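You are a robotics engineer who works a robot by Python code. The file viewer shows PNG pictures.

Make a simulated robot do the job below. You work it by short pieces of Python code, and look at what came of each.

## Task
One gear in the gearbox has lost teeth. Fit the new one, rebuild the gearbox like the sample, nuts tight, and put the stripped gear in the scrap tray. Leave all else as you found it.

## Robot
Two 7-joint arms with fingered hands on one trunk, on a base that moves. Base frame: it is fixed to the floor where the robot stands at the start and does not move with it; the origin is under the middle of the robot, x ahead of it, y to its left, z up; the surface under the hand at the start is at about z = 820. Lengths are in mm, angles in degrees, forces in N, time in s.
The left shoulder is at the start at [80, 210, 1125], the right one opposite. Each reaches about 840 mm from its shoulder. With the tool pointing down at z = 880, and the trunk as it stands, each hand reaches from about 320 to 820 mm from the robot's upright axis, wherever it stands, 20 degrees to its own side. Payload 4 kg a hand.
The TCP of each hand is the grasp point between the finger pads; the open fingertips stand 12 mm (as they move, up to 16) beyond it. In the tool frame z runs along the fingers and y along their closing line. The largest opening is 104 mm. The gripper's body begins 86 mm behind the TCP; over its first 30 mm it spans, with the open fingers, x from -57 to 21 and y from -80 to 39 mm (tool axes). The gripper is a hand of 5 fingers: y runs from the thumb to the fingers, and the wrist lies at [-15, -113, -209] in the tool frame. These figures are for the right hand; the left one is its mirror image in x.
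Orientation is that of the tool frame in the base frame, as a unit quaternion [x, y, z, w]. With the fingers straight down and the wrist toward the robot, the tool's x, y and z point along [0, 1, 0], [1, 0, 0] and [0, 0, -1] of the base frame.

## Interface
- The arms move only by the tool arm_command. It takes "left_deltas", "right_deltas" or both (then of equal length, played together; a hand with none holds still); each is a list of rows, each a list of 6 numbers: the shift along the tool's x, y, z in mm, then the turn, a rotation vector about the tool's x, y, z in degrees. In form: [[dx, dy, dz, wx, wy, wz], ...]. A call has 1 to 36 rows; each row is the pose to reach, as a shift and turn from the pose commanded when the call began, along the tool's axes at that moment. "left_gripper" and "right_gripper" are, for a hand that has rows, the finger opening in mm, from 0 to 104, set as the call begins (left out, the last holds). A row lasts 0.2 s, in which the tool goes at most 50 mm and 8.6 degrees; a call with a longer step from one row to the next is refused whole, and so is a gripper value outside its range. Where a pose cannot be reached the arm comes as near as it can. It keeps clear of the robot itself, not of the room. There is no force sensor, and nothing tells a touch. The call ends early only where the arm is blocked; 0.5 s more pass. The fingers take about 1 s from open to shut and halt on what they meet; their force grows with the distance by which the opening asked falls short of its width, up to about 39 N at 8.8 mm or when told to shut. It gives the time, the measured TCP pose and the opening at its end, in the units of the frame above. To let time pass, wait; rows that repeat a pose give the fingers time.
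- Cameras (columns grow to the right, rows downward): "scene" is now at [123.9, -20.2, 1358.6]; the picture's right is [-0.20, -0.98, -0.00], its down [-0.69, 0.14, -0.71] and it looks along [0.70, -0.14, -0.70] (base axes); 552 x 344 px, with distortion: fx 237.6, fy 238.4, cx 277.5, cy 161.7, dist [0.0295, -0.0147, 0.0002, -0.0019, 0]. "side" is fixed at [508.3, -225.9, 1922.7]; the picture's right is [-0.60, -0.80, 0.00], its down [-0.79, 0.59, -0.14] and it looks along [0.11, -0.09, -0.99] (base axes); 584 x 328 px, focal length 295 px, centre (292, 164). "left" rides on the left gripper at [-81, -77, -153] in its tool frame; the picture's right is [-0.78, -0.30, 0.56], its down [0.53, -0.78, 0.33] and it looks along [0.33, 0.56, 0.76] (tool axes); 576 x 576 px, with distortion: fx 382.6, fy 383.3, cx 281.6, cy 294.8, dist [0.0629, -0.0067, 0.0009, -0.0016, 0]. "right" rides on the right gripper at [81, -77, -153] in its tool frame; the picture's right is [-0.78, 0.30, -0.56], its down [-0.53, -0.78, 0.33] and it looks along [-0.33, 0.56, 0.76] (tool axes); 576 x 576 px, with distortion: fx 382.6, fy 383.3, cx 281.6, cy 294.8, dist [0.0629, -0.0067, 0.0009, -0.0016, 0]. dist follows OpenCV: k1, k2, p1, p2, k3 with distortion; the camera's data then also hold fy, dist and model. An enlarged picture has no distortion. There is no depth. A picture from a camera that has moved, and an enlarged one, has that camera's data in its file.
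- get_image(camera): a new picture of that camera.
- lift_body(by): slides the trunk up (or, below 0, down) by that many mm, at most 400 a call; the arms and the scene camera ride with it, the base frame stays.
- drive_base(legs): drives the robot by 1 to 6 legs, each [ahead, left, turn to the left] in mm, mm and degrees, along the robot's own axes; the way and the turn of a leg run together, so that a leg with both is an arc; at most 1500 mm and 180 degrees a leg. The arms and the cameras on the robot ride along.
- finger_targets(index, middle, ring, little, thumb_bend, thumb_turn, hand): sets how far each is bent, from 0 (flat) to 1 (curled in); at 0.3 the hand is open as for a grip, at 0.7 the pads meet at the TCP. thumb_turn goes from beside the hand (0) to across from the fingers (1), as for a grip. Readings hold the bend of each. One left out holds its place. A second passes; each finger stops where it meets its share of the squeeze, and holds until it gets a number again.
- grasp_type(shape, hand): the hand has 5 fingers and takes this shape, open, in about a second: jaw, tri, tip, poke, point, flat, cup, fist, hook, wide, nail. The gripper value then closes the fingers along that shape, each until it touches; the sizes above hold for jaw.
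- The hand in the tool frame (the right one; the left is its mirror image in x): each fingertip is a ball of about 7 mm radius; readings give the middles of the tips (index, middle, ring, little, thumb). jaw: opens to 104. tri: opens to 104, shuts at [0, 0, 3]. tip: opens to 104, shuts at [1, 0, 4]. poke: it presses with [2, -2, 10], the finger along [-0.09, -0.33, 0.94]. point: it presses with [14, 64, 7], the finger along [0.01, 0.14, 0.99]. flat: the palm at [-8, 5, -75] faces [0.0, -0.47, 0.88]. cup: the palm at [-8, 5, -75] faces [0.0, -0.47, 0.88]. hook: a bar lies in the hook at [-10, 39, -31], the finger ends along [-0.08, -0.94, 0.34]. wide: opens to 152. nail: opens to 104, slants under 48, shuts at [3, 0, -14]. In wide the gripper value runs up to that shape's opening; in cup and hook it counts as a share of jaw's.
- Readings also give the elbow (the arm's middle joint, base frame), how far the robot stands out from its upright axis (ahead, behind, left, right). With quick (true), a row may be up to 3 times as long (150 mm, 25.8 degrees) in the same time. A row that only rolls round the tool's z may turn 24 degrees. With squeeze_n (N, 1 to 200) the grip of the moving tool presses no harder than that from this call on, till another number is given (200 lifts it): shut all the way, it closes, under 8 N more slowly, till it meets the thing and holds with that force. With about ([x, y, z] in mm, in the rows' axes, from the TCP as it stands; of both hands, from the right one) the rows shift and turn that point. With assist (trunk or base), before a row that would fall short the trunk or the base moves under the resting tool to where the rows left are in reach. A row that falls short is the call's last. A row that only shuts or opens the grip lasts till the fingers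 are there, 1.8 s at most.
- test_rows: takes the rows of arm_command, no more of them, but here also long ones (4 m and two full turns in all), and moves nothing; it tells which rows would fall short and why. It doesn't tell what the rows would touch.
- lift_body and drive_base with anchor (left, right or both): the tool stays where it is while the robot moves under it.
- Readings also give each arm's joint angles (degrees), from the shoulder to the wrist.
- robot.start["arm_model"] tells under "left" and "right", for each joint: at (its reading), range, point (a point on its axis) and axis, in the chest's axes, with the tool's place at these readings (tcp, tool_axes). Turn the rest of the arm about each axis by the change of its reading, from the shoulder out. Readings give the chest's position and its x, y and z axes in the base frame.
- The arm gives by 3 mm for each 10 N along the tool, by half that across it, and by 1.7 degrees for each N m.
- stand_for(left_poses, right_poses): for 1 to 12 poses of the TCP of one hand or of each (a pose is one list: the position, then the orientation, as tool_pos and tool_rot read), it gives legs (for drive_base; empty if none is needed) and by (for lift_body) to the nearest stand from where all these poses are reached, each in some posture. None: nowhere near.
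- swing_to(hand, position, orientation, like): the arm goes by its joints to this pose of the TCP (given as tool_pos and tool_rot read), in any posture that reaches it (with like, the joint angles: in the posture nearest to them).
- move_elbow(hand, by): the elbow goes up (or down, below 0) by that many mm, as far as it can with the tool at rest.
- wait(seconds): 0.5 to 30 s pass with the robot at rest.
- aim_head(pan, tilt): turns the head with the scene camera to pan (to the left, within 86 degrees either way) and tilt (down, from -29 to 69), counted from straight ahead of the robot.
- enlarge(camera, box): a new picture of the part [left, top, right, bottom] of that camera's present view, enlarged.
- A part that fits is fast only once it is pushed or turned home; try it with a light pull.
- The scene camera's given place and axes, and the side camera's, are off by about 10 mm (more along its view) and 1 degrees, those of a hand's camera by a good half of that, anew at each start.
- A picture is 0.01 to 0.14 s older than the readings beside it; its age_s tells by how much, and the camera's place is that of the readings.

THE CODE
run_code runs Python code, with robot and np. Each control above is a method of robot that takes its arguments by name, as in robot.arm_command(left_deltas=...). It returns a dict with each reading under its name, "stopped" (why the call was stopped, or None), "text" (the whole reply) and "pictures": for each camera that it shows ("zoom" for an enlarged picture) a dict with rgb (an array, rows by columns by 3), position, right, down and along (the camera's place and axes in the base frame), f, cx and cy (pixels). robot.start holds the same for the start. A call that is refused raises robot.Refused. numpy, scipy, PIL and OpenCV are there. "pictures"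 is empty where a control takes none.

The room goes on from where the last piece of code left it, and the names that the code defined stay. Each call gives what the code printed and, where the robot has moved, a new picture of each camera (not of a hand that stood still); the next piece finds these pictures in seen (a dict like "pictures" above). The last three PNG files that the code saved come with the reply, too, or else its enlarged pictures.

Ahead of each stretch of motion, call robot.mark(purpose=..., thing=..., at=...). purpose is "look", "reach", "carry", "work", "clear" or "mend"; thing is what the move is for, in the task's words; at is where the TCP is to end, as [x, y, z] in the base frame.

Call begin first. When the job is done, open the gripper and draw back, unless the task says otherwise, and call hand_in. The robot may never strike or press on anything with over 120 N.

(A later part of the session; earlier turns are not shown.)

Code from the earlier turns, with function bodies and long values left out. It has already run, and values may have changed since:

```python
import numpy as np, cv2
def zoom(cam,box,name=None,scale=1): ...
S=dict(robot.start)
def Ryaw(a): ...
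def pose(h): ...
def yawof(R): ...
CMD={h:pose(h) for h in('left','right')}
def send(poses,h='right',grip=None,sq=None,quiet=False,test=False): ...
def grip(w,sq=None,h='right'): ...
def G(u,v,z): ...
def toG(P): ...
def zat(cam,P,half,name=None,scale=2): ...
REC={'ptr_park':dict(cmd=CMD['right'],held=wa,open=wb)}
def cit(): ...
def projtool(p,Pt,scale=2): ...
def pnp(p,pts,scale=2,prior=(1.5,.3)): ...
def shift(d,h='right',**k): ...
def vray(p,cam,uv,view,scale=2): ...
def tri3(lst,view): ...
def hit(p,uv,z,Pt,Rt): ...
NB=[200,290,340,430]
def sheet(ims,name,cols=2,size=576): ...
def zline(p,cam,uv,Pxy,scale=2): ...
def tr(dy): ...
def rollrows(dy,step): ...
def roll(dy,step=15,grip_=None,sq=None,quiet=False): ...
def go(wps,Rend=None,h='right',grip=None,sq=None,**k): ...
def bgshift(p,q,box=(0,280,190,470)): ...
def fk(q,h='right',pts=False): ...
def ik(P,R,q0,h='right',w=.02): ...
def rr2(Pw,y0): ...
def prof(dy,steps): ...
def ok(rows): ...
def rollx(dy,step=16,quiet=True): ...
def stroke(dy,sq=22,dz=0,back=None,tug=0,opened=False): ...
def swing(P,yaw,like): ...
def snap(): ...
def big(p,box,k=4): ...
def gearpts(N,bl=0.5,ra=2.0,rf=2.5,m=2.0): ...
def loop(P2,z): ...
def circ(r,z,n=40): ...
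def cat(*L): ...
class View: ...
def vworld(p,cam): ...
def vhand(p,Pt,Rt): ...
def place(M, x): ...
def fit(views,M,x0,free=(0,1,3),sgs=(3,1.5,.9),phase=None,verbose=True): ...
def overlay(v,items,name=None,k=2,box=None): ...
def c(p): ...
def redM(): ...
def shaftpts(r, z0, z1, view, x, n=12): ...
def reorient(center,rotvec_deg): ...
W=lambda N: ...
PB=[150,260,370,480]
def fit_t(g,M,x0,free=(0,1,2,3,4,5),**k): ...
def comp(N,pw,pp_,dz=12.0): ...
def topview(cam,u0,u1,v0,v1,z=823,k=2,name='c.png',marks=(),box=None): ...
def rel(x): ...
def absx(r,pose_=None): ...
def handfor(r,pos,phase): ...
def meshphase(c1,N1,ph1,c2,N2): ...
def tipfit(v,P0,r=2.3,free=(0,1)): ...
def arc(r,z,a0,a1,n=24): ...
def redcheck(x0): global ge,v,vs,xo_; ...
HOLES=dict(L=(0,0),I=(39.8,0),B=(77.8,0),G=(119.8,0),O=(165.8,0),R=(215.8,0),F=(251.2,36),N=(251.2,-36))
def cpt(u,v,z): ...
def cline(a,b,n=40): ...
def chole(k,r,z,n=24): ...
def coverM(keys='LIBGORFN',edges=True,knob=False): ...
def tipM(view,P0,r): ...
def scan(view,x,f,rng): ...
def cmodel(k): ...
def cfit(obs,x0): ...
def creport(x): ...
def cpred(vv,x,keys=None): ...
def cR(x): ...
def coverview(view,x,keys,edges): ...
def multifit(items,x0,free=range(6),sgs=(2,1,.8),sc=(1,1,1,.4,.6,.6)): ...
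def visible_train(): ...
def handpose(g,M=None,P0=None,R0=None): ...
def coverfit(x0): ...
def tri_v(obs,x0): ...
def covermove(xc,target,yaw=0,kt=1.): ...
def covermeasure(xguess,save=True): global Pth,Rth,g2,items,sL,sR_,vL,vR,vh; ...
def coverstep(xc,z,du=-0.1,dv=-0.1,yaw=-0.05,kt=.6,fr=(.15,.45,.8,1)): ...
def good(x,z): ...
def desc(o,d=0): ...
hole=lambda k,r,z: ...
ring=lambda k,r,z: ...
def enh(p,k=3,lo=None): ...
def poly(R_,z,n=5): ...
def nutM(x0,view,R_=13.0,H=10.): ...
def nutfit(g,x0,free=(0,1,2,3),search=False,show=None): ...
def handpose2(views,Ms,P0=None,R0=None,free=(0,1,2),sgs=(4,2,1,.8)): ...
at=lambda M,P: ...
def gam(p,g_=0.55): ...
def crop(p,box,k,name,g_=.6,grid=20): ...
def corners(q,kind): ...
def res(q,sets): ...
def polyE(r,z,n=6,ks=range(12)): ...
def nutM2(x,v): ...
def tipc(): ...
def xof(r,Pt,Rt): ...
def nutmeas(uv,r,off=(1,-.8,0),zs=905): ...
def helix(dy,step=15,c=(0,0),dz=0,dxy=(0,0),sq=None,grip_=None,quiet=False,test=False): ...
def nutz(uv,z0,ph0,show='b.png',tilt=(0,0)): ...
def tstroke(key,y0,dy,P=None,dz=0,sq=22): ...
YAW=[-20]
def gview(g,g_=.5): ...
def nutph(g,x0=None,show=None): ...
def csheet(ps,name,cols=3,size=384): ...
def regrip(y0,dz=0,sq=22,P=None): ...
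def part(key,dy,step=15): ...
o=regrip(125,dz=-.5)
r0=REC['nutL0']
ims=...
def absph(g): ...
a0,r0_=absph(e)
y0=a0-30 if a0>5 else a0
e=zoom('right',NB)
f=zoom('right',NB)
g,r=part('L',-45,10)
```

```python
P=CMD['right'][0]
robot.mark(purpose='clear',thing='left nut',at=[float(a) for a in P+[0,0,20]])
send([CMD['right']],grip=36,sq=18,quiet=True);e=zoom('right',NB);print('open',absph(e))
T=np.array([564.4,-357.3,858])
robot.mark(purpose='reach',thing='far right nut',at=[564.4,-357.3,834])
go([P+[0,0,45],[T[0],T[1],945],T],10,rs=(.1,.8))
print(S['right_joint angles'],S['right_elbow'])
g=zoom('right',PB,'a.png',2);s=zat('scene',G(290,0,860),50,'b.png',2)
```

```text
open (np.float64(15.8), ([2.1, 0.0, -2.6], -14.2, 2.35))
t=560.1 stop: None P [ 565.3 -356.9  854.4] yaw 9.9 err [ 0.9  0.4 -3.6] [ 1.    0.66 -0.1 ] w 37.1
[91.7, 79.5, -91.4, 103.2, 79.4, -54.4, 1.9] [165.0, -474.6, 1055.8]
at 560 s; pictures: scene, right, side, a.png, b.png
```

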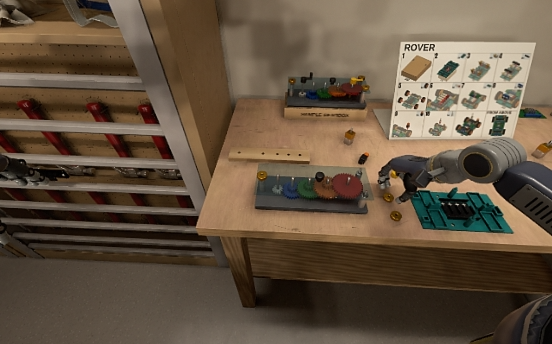

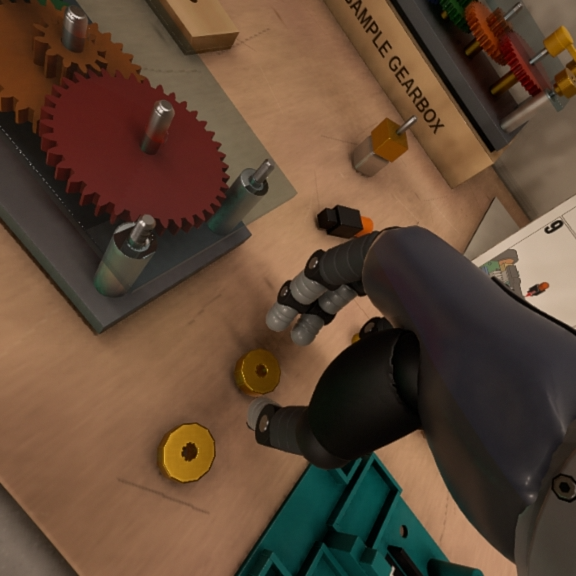

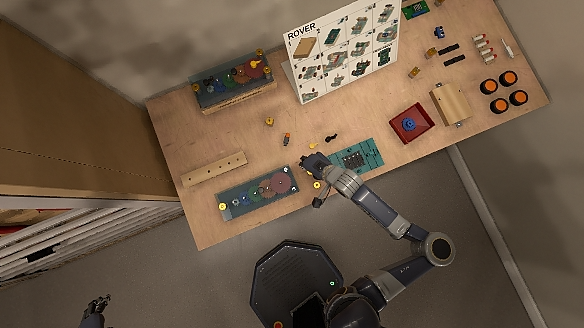

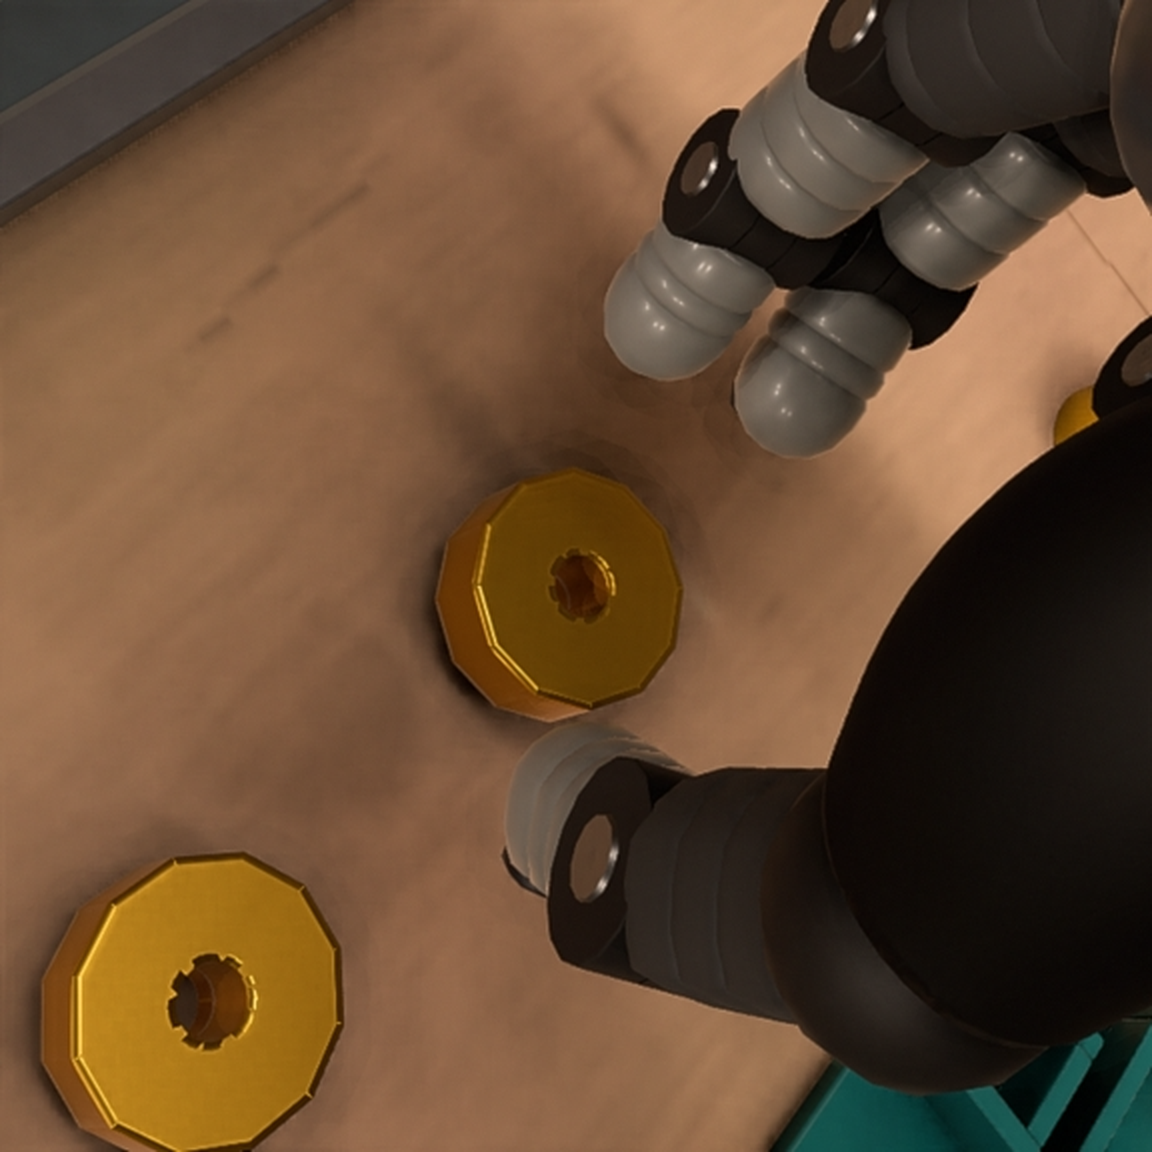

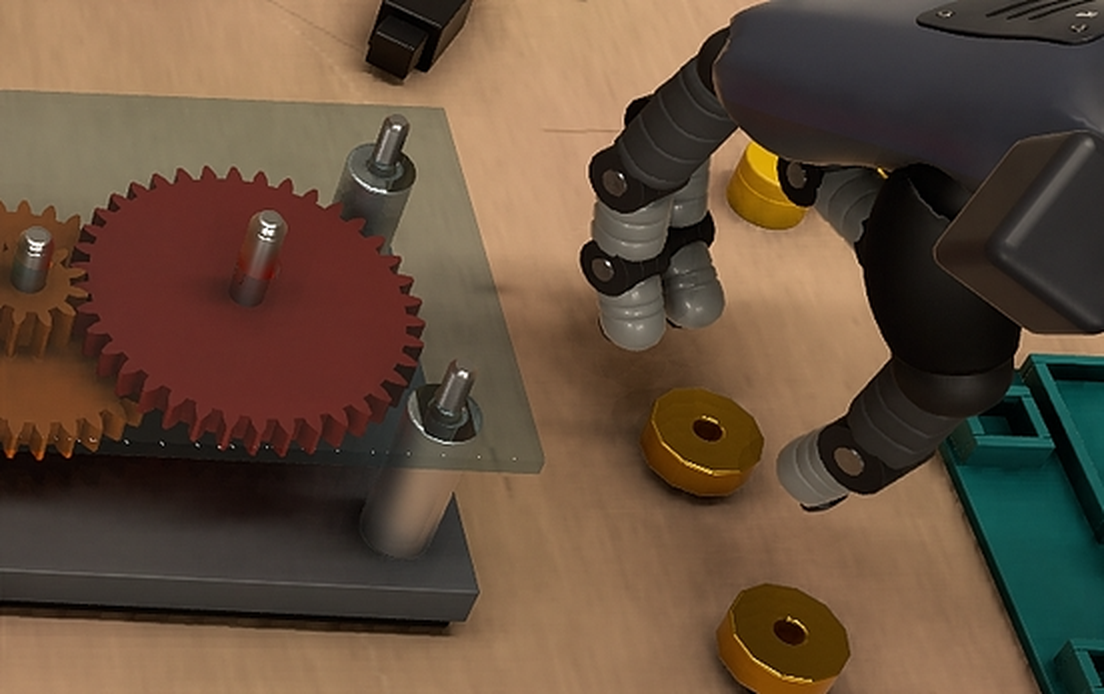

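```python
vs=vworld(s,'scene');print(S['robot x, y, heading'],S['chest position'])
for k in('F','N'):
    uv=HOLES[k] if not isinstance(HOLES[k],(int,float)) else (HOLES[k],0)
    fit([vs],circ(8,0,40),np.r_[G(*uv[:2],882.7),0,0,0],free=(0,1),sgs=(4,2,1.2))
w=zoom('right',[60,100,400,440]);
def nfit(v,P,free=(0,1,3)):
    best=None
    x=np.r_[P,15,0,0];x=fit([v],nutM2(x,v),x,free=(0,1),sgs=(8,5,3),verbose=False)
    for ph in np.arange(0,30,5.):
        x[3]=ph;M=nutM2(x,v);y=fit([v],M,x,free=free,sgs=(2,1),verbose=False);sc=v.score(*place(M,y),1.)
        if best is None or sc>best[0]: best=(sc,y,M)
    sc,y,M=best;print('  nut',np.round(y[:3],1),'G',np.round(toG(y[:3]),1),'flats at yaw %.1f'%((y[3]-15)%30),'score %.2f'%sc);return y,M
ysF,M=nfit(vs,[564.4,-357.3,834]);ysN,MN=nfit(vs,[510.3,-346.6,834])
overlay(vs,[place(M,ysF)[0],place(MN,ysN)[0]],'b.png')
PF=at(circ(8,0,40),G(251.2,36,882.7));PN=at(circ(8,0,40),G(251.2,-36,882.7))
Pr,Rr=pose('right')
Ph,Rh,(vw,)=handpose2([w],[cat(PF,PN,at(circ(2.4,0,20),G(215.8,0,902.5)))],P0=Pr,R0=Rr,free=(0,1,2))
overlay(vw,[PF[0],PN[0]],'c.png')
vg=vhand(gview(g),Ph,Rh);yF,M=nfit(vg,ysF[:3]);yN,MN=nfit(vg,ysN[:3]);overlay(vg,[place(M,yF)[0],place(MN,yN)[0]],'a.png')
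```

```text
[119.4, 29.7, 0.0] [118.5, 29.3, 1109.5]
fit G [251.1   36.06 882.7 ] phase 0.00 tilt [0. 0.] score 2.291
fit G [251.55 -35.69 882.7 ] phase 0.00 tilt [0. 0.] score 2.159
  nut [ 565.6 -355.8  834. ] G [333.3   0.9 834. ] flats at yaw 20.6 score 2.46
  nut [ 511.2 -344.8  834. ] G [336.  -54.6 834. ] flats at yaw 6.6 score 2.60
hand vs CMD [-0.79  0.48 -3.53] [0. 0. 0.] score 1.91
  nut [ 565.6 -356.1  834. ] G [333.5   0.9 834. ] flats at yaw 17.4 score 2.12
  nut [ 510.6 -344.6  834. ] G [336.  -55.2 834. ] flats at yaw 7.1 score 2.45
at 560 s; pictures: b.png, c.png, a.png
```

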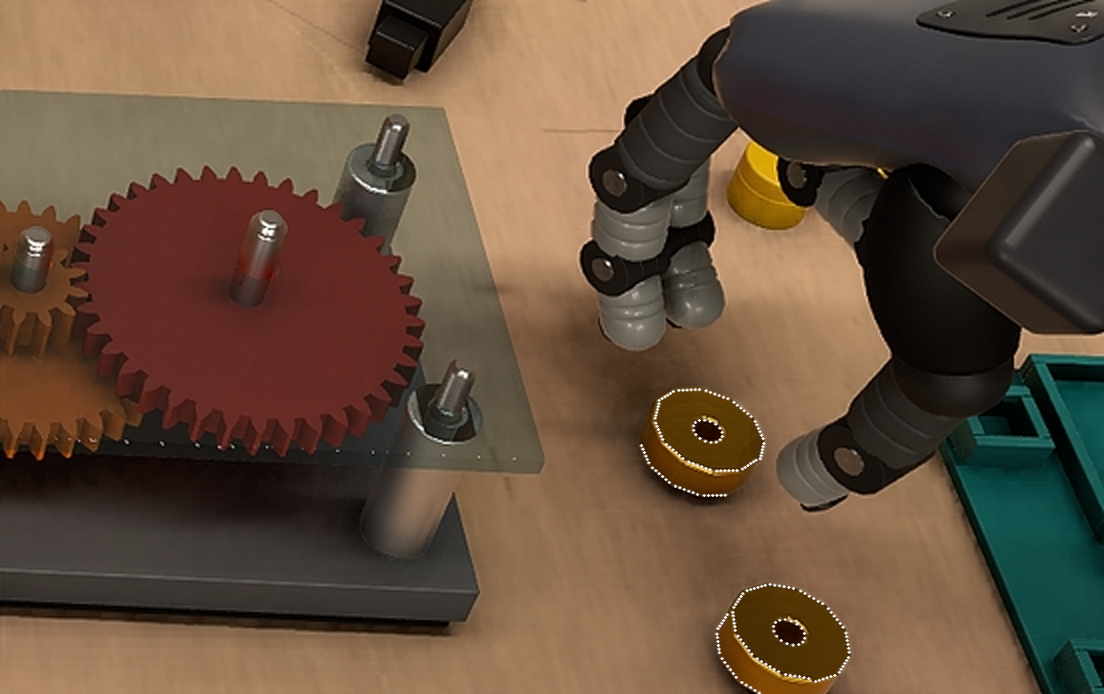

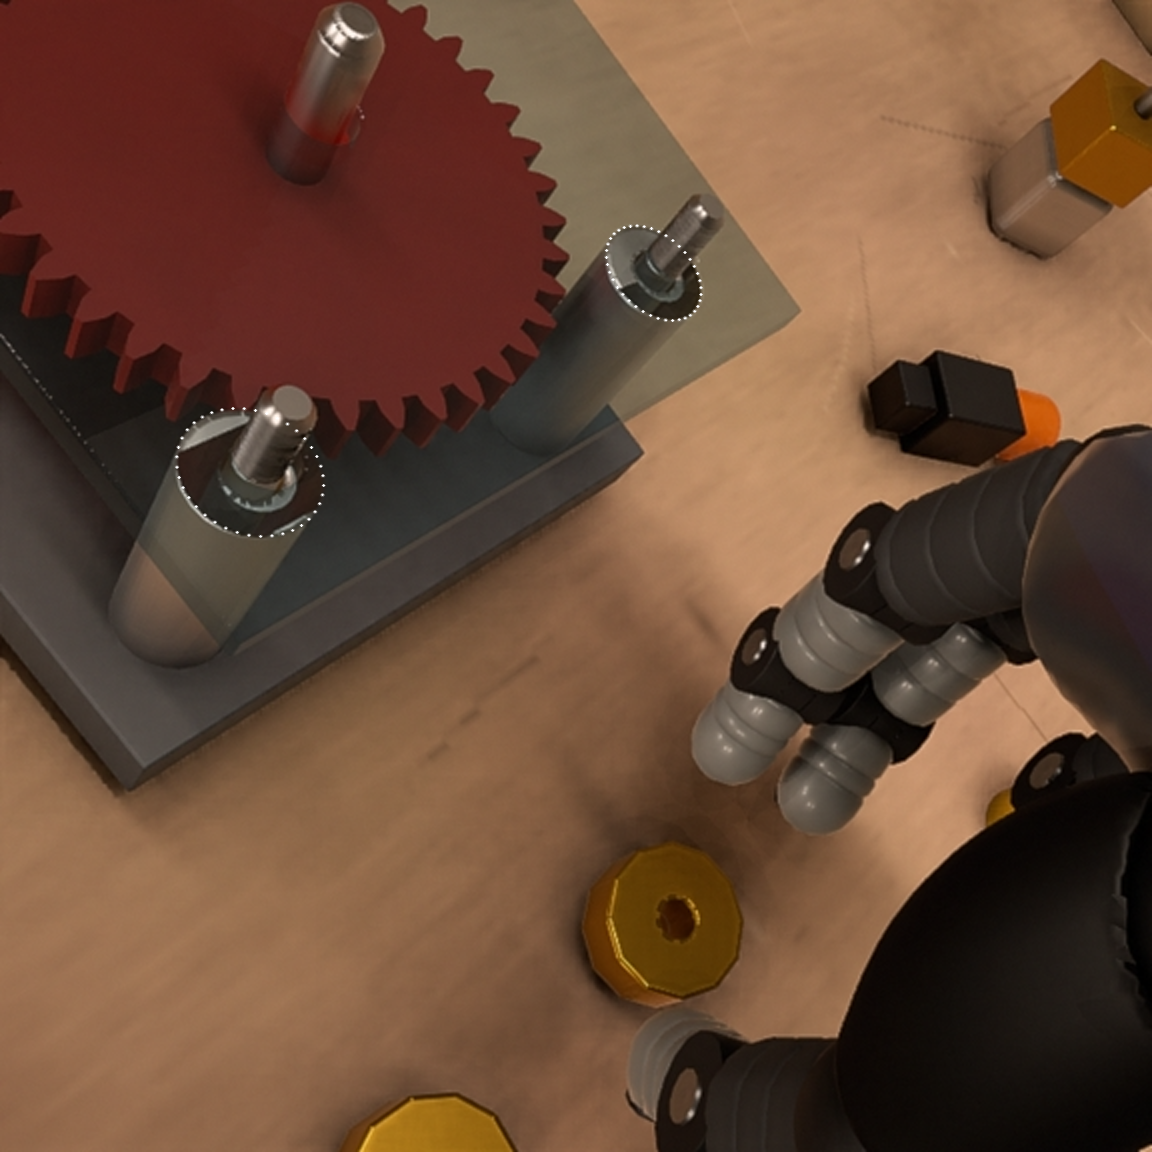

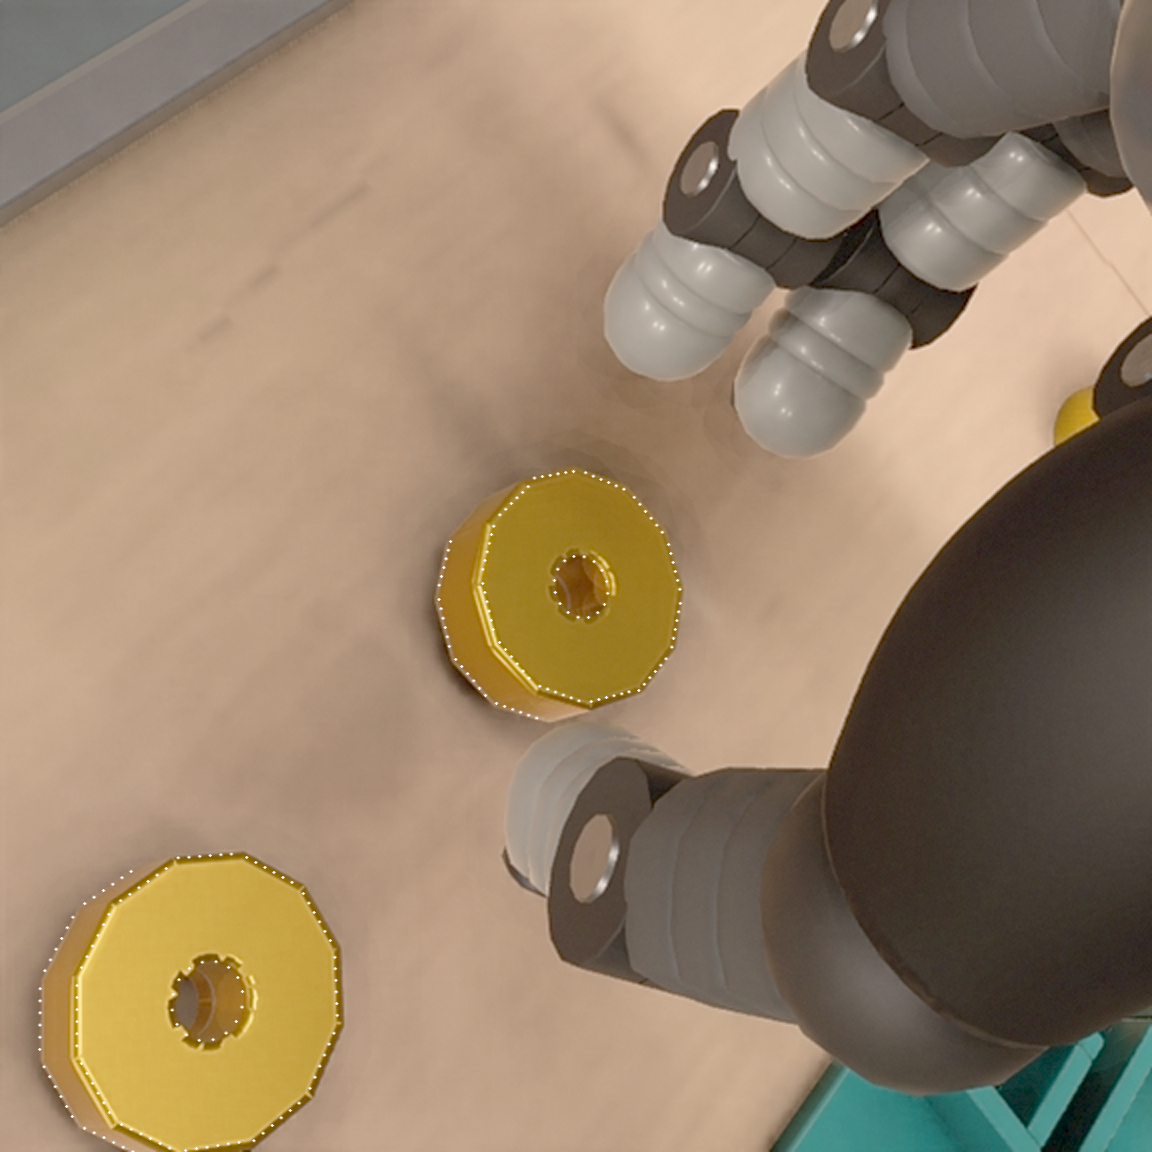

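```python
go([[564.7,-356.5,837]],18)
g=zoom('right',NB);print(nutph(g,x0=[1,0,-2],show='a.png'))
s=zat('scene',[565.6,-356,836],20,'b.png',2)
```

```text
t=560.9 stop: None P [ 565.5 -358.1  833.9] yaw 18.0 err [ 0.8 -1.6 -3.1] [ 1.    0.4  -0.02] w 37.1
([1.0, -0.7, -3.5], 3.1, 2.4)
at 561 s; pictures: scene, right, side, a.png, b.png
```

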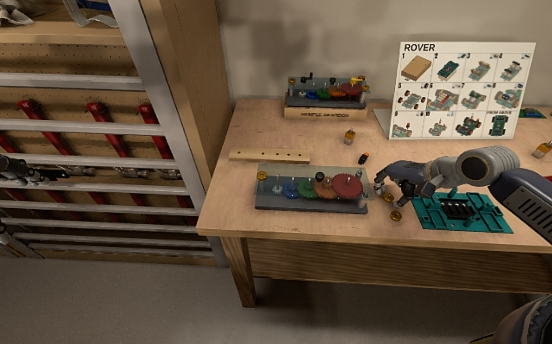

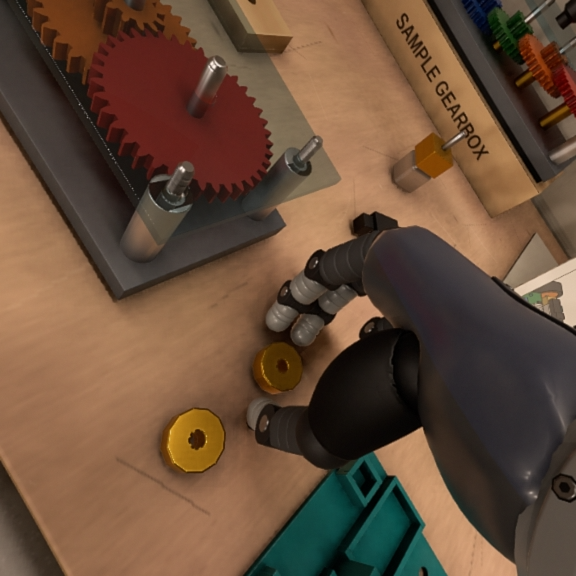

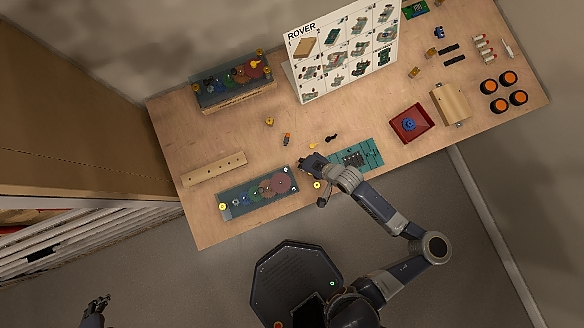

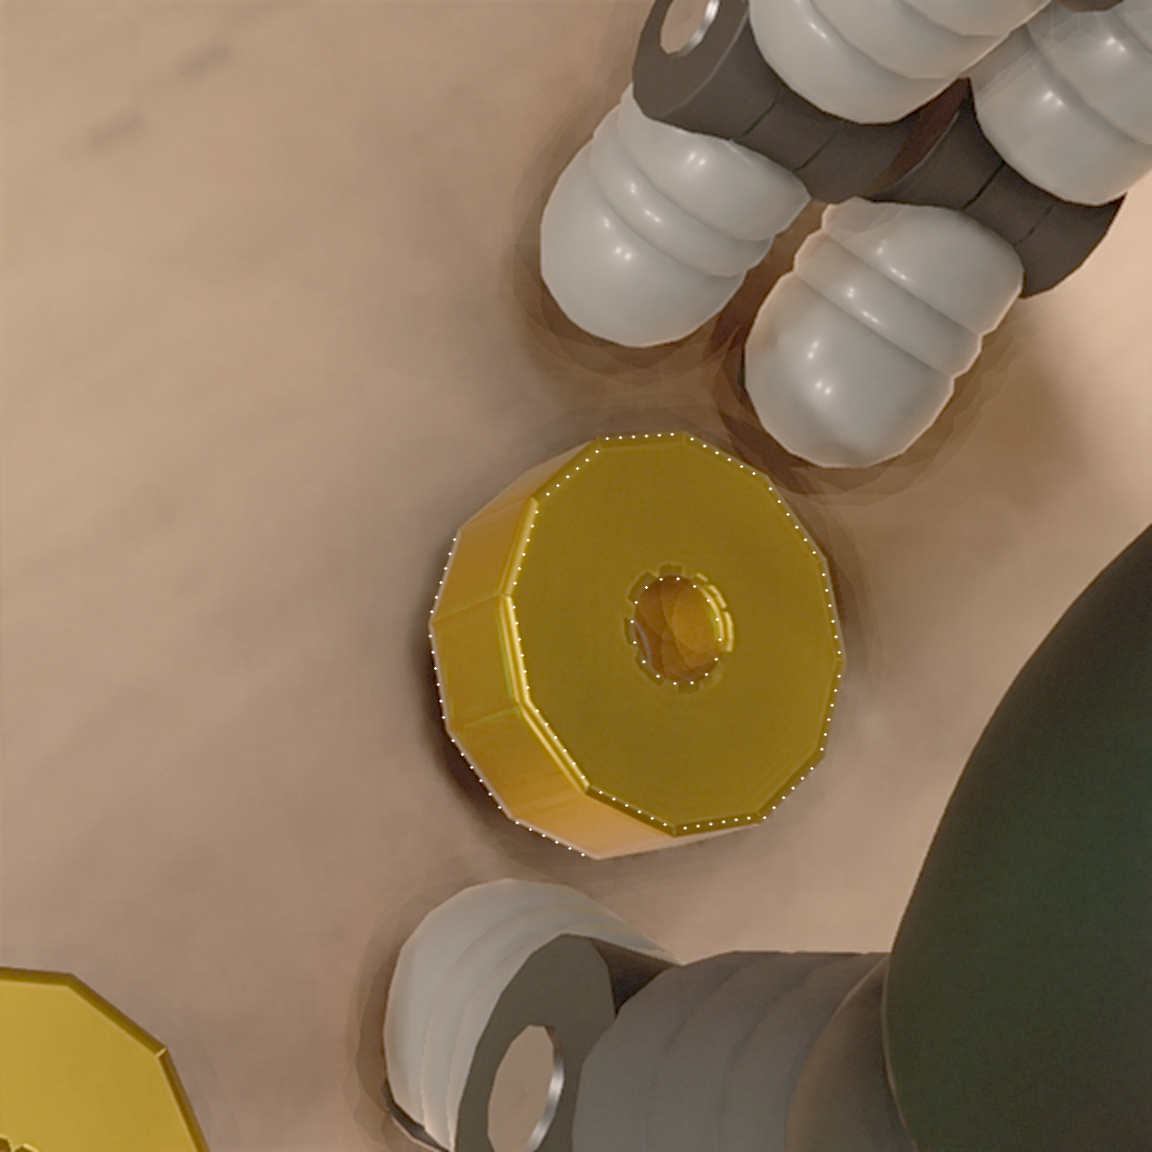

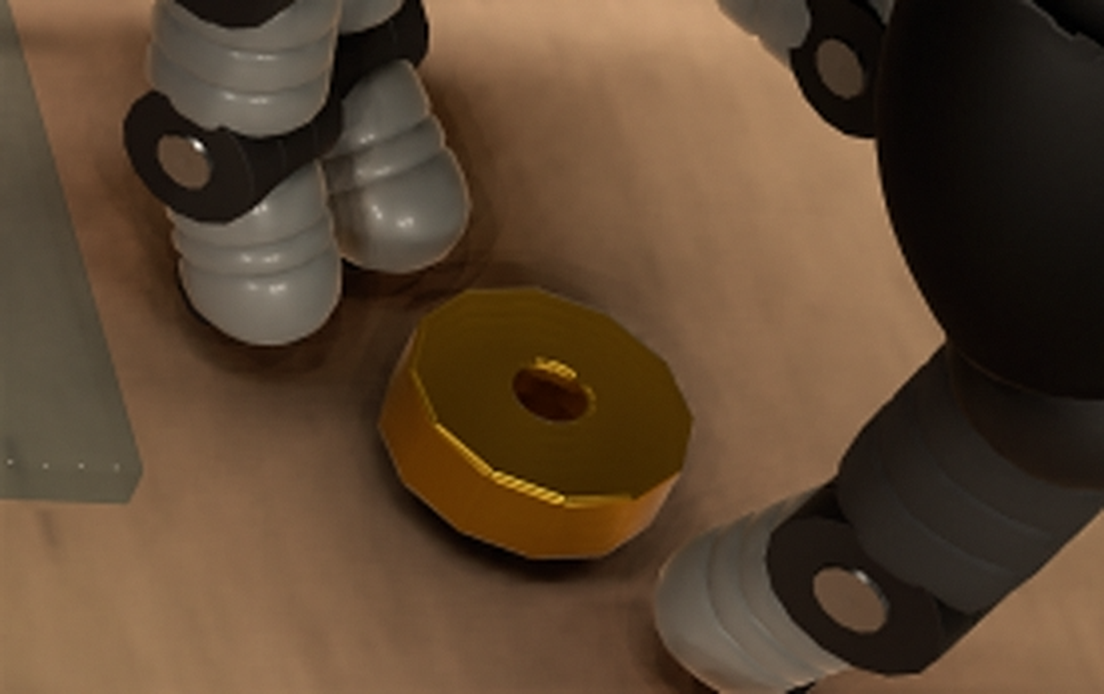

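```python
grip(0,18);f=zoom('right',NB);print(nutph(f,x0=[1,0,2]),tipc())
c=tipc()[0];SF=G(251.2,36,0)
T=SF-Ryaw(78)@np.r_[c,0]+[-.5,1,921]
robot.mark(purpose='carry',thing='far right nut',at=[float(a) for a in T])
P=CMD['right'][0]
go([P+[0,0,92],[T[0],T[1],930],T],78,rs=(.15,.9),vmax=30,rnd=20)
print(S['right_joint angles'],S['right_elbow'],tipc())
g=zoom('right',NB);print(nutph(g,x0=[1,0,2],show='a.png'));s=zat('scene',G(251.2,36,905),20,'b.png',2)
```

```text
t=562.2 stop: None P [ 565.4 -358.   834.4] yaw 18.0 err [ 0.7 -1.5 -2.6] [ 1.    0.4  -0.02] w 18.2
 tips [9.0, 15.8, 4.5] [-9.1, 14.4, 3.6] [-0.1, -17.7, 2.5]
([0.9, -0.4, -2.7], 1.4, 2.13) (array([ 1.12, -0.05]), np.float64(17.69636703842599))
t=564.8 stop: None P [ 621.3 -286.3  917.9] yaw 77.9 err [ 0.8  -2.19 -3.1 ] [ 0.87  0.6  -0.06] w 17.5
[61.2, 82.9, -76.7, 68.6, 114.3, -87.7, -69.9] [320.9, -450.0, 1070.4] (array([ 0.32, -0.06]), np.float64(17.256018445208102))
([0.8, 0.3, -2.9], -0.7, 2.05)
at 565 s; pictures: scene, right, side, a.png, b.png
```

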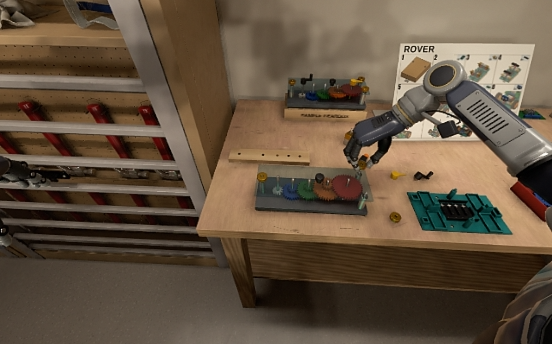

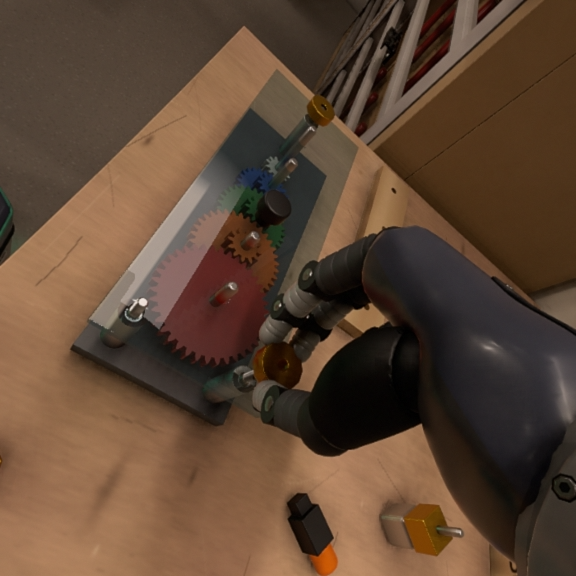

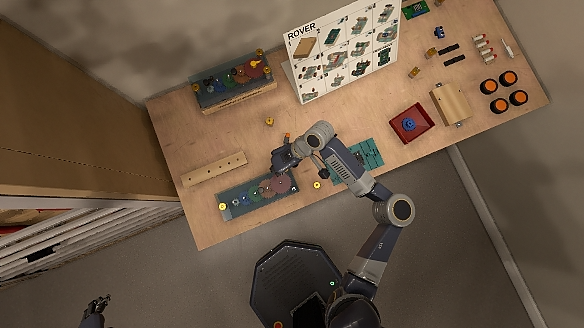

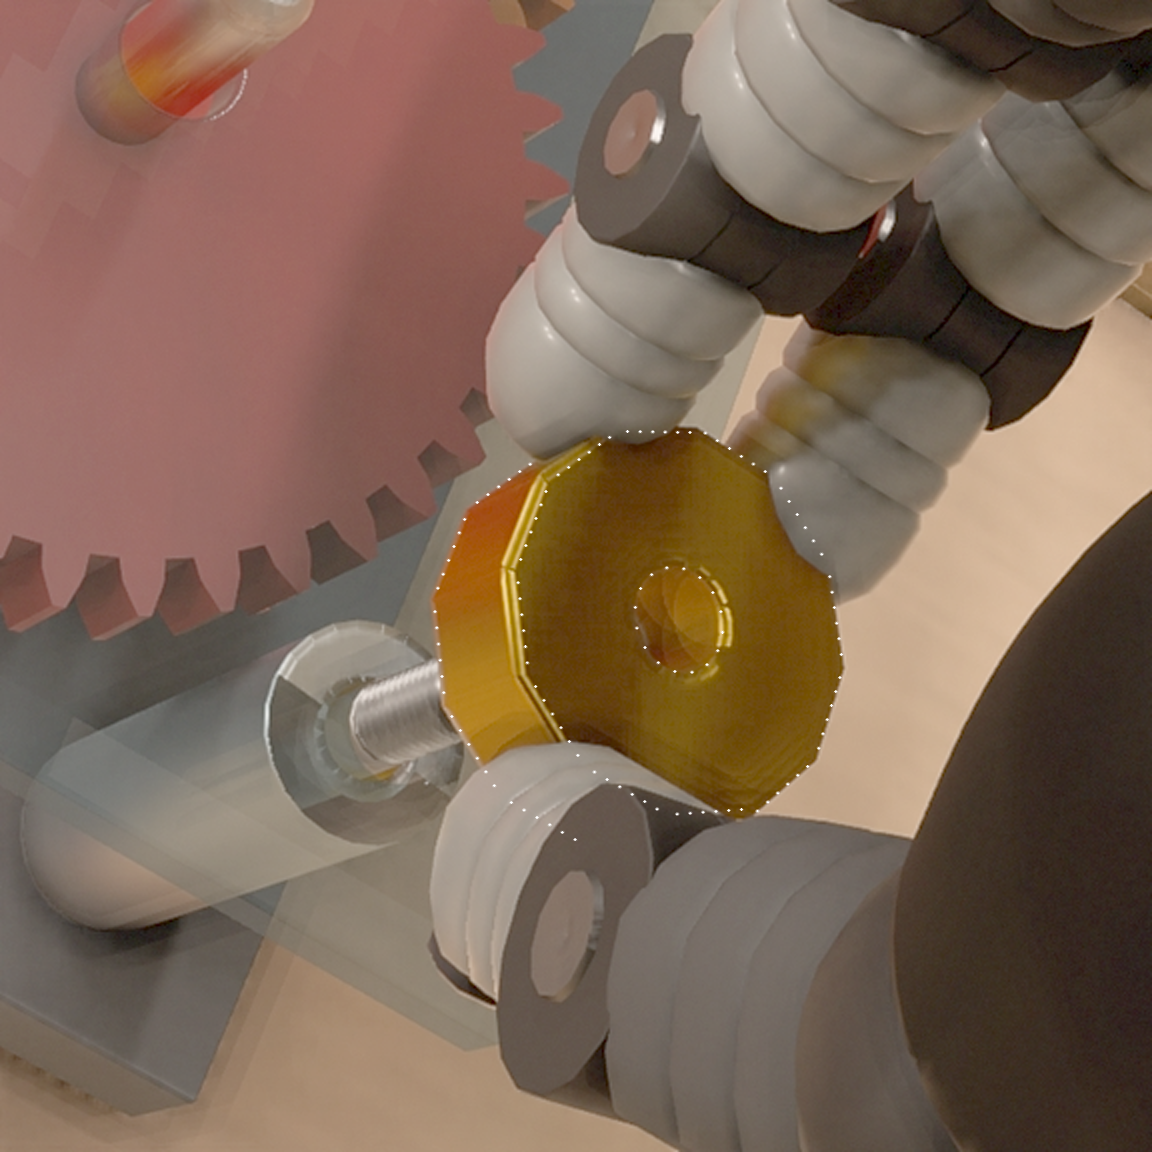

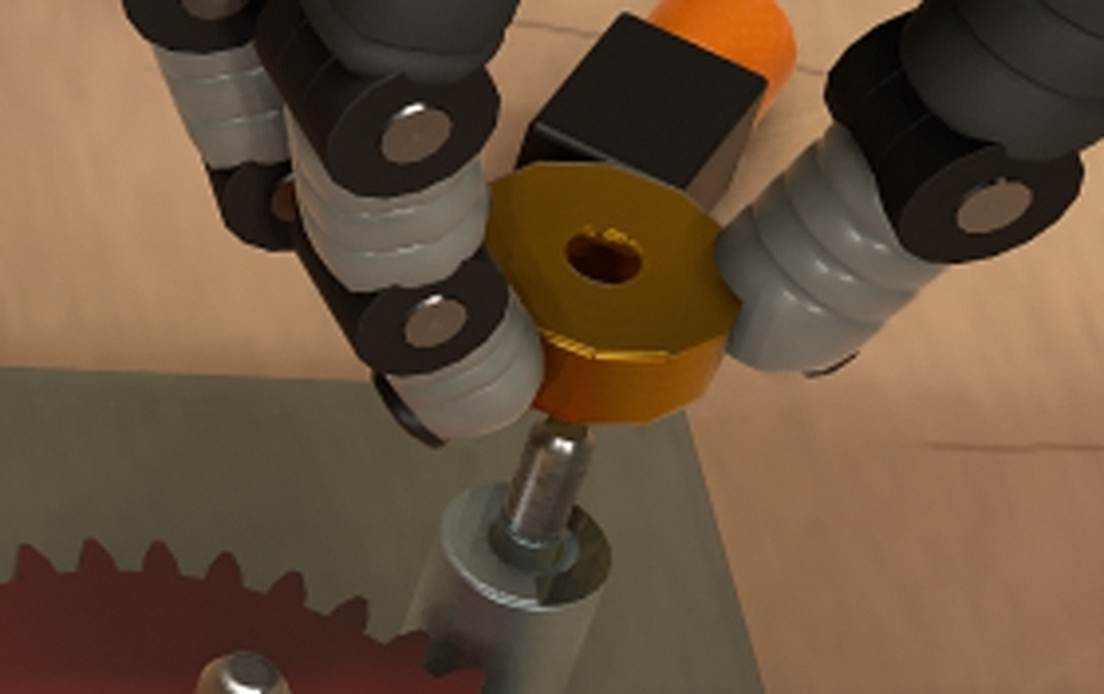

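```python
def nutmeas2(uv,g=None,s=None,tilt=True):
    g=g or zoom('right',NB);s=s or zat('scene',G(*uv,905),20)
    Pr,Rr=pose('right');PL=at(circ(8,0,40),G(*uv,882.7))
    Ph,Rh,(v0,)=handpose2([g],[PL],P0=Pr,R0=Rr,free=(0,1),sgs=(5,3,1.5,.9))
    vg=vhand(gview(g),Ph,Rh);vs=vworld(gview(s),'scene')
    ps=fit([vs],circ(8,0,40),np.r_[G(*uv,882.7),0,0,0],free=(0,1),sgs=(2.5,1.2),verbose=False)[:3]-G(*uv,882.7);print(' scene post offset',np.round(ps,2))
    t,ph,_=nutph(g,x0=[1,0,2]);x=np.r_[Ph+Rh@np.array(t),ph+15+yawof(Rh),0,0]
    Mg,Ms=nutM2(x,vg),nutM2(x,vs);print(' hand only',np.round(toG(x[:3])-[*uv,0],2))
    y,sc_=multifit([(vg,Mg,1),(vs,Ms,1)],x,free=(0,1,2,3),sgs=(4,2,1.2),sc=(1,1,1,1.5,2,2));print(' joint',np.round(toG(y[:3])-[*uv,0],2),y[3:],'score %.2f'%sc_)
    if tilt:
        y,sc_=multifit([(vg,Mg,1),(vs,Ms,1)],y,sgs=(1.5,1.),sc=(1,1,1,1.5,2,2));print(' joint+tilt',np.round(toG(y[:3])-[*uv,0],2),y[3:],'score %.2f'%sc_)
    bot=place((np.array([[0,0,-13.]]),)*2,y)[0][0];print(' bottom offset (base)',np.round(bot-G(*uv,0),2),'tool',np.round((y[:3]-Ph)@Rh,1))
    overlay(vg,[place(Mg,y)[0],PL[0]],'a.png');overlay(vs,[place(Ms,y)[0],PL[0]],'b.png')
    return y,bot-G(*uv,0)
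y,ob=nutmeas2((251.2,36),g,s)
```

```text
hand vs CMD [ 1.56 -1.1  -3.1 ] [0. 0. 0.] score 1.96
 scene post offset [ 0.13 -0.19  0.  ]
 hand only [ -0.49   1.4  920.81]
 joint [ -1.05   1.89 919.68] [91.88  0.    0.  ] score 3.79
 joint+tilt [ -1.11   1.91 919.76] [92.16  0.98 -1.05] score 3.85
 bottom offset (base) [  2.36   0.82 906.77] tool [ 0.2  0.9 -1.8]
at 565 s; pictures: a.png, b.png
```

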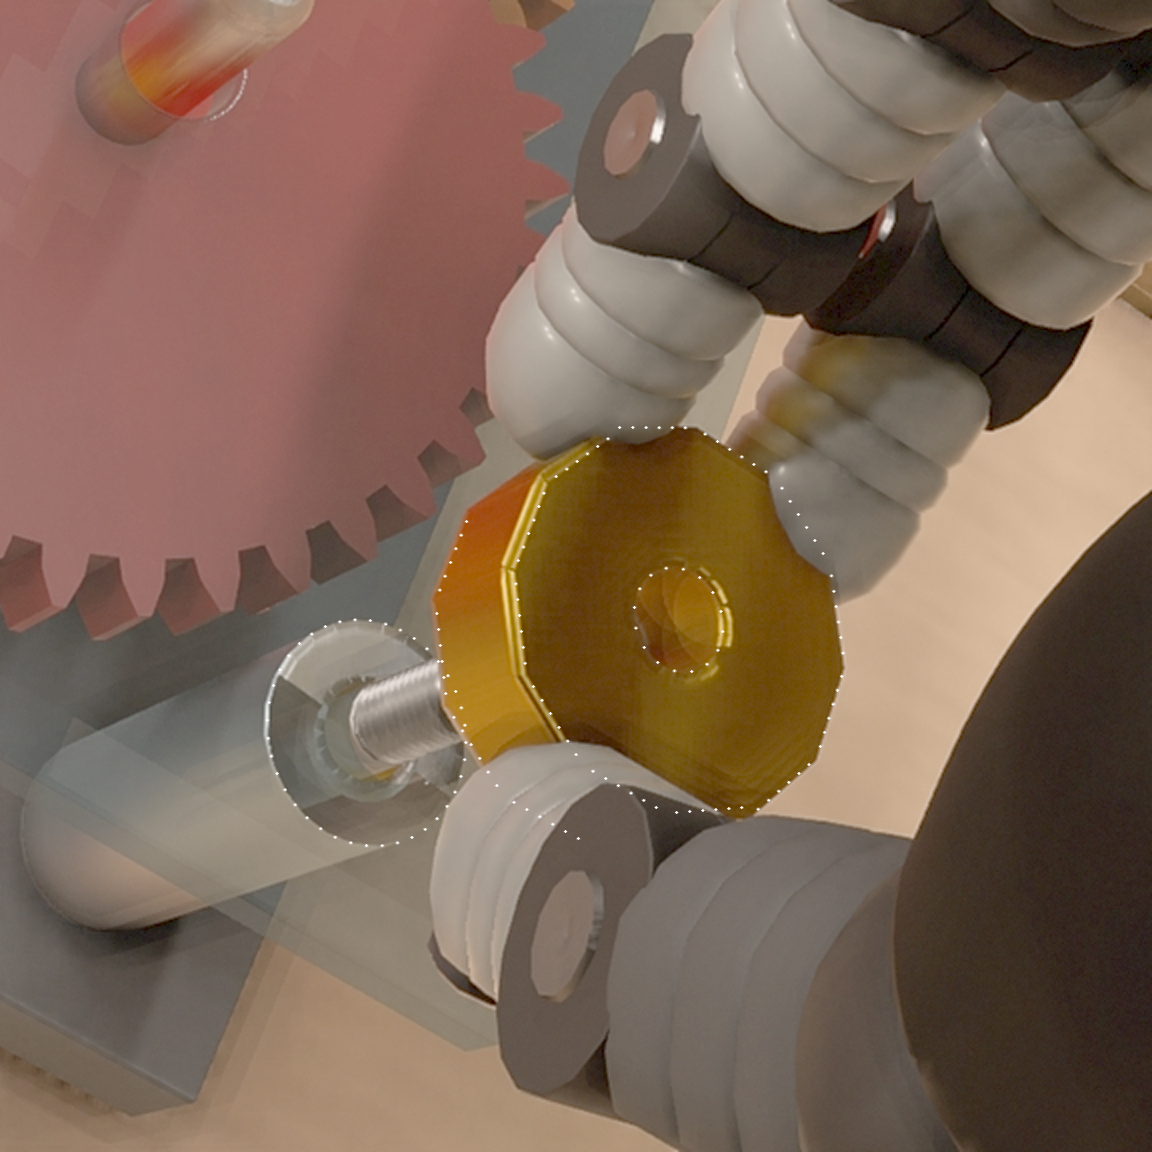

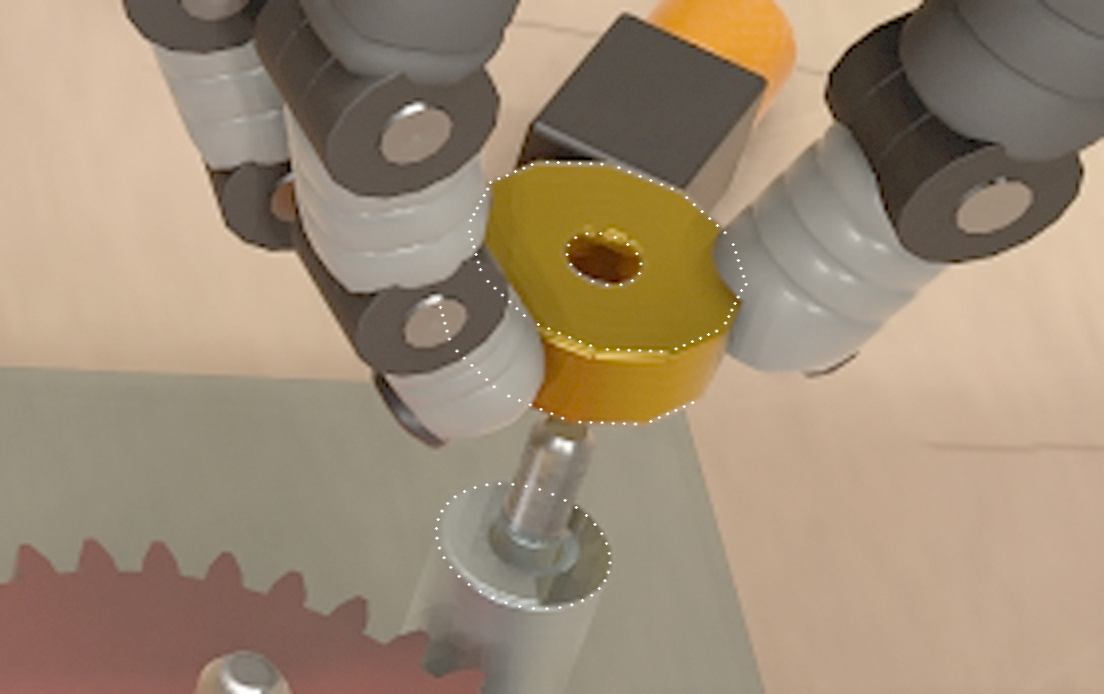

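```python
P0,R=CMD['right'];d=np.array([-2.1,-.8,0])
robot.mark(purpose='carry',thing='far right nut',at=[float(a) for a in P0+d+[0,0,-15]])
send([(P0+d*.8+[0,0,-3],R),(P0+d+[0,0,-6],R)])
y,ob=nutmeas2((251.2,36))
```

```text
t=565.5 stop: None P [ 619.9 -285.5  912.4] yaw 77.9 err [ 1.5  -0.59 -2.6 ] [ 0.87  0.6  -0.06] w 17.5
hand vs CMD [ 2.21 -4.24 -2.6 ] [0. 0. 0.] score 1.27
 scene post offset [ 0.46 -0.17  0.  ]
 hand only [  4.01   0.69 916.01]
 joint [  0.98   3.07 910.39] [92.3  0.   0. ] score 3.34
 joint+tilt [  1.09   3.11 910.41] [93.1   1.61 -1.01] score 3.43
 bottom offset (base) [  2.97  -1.45 897.42] tool [-1.5  2.8  2. ]
at 566 s; pictures: scene, right, side, a.png, b.png
```

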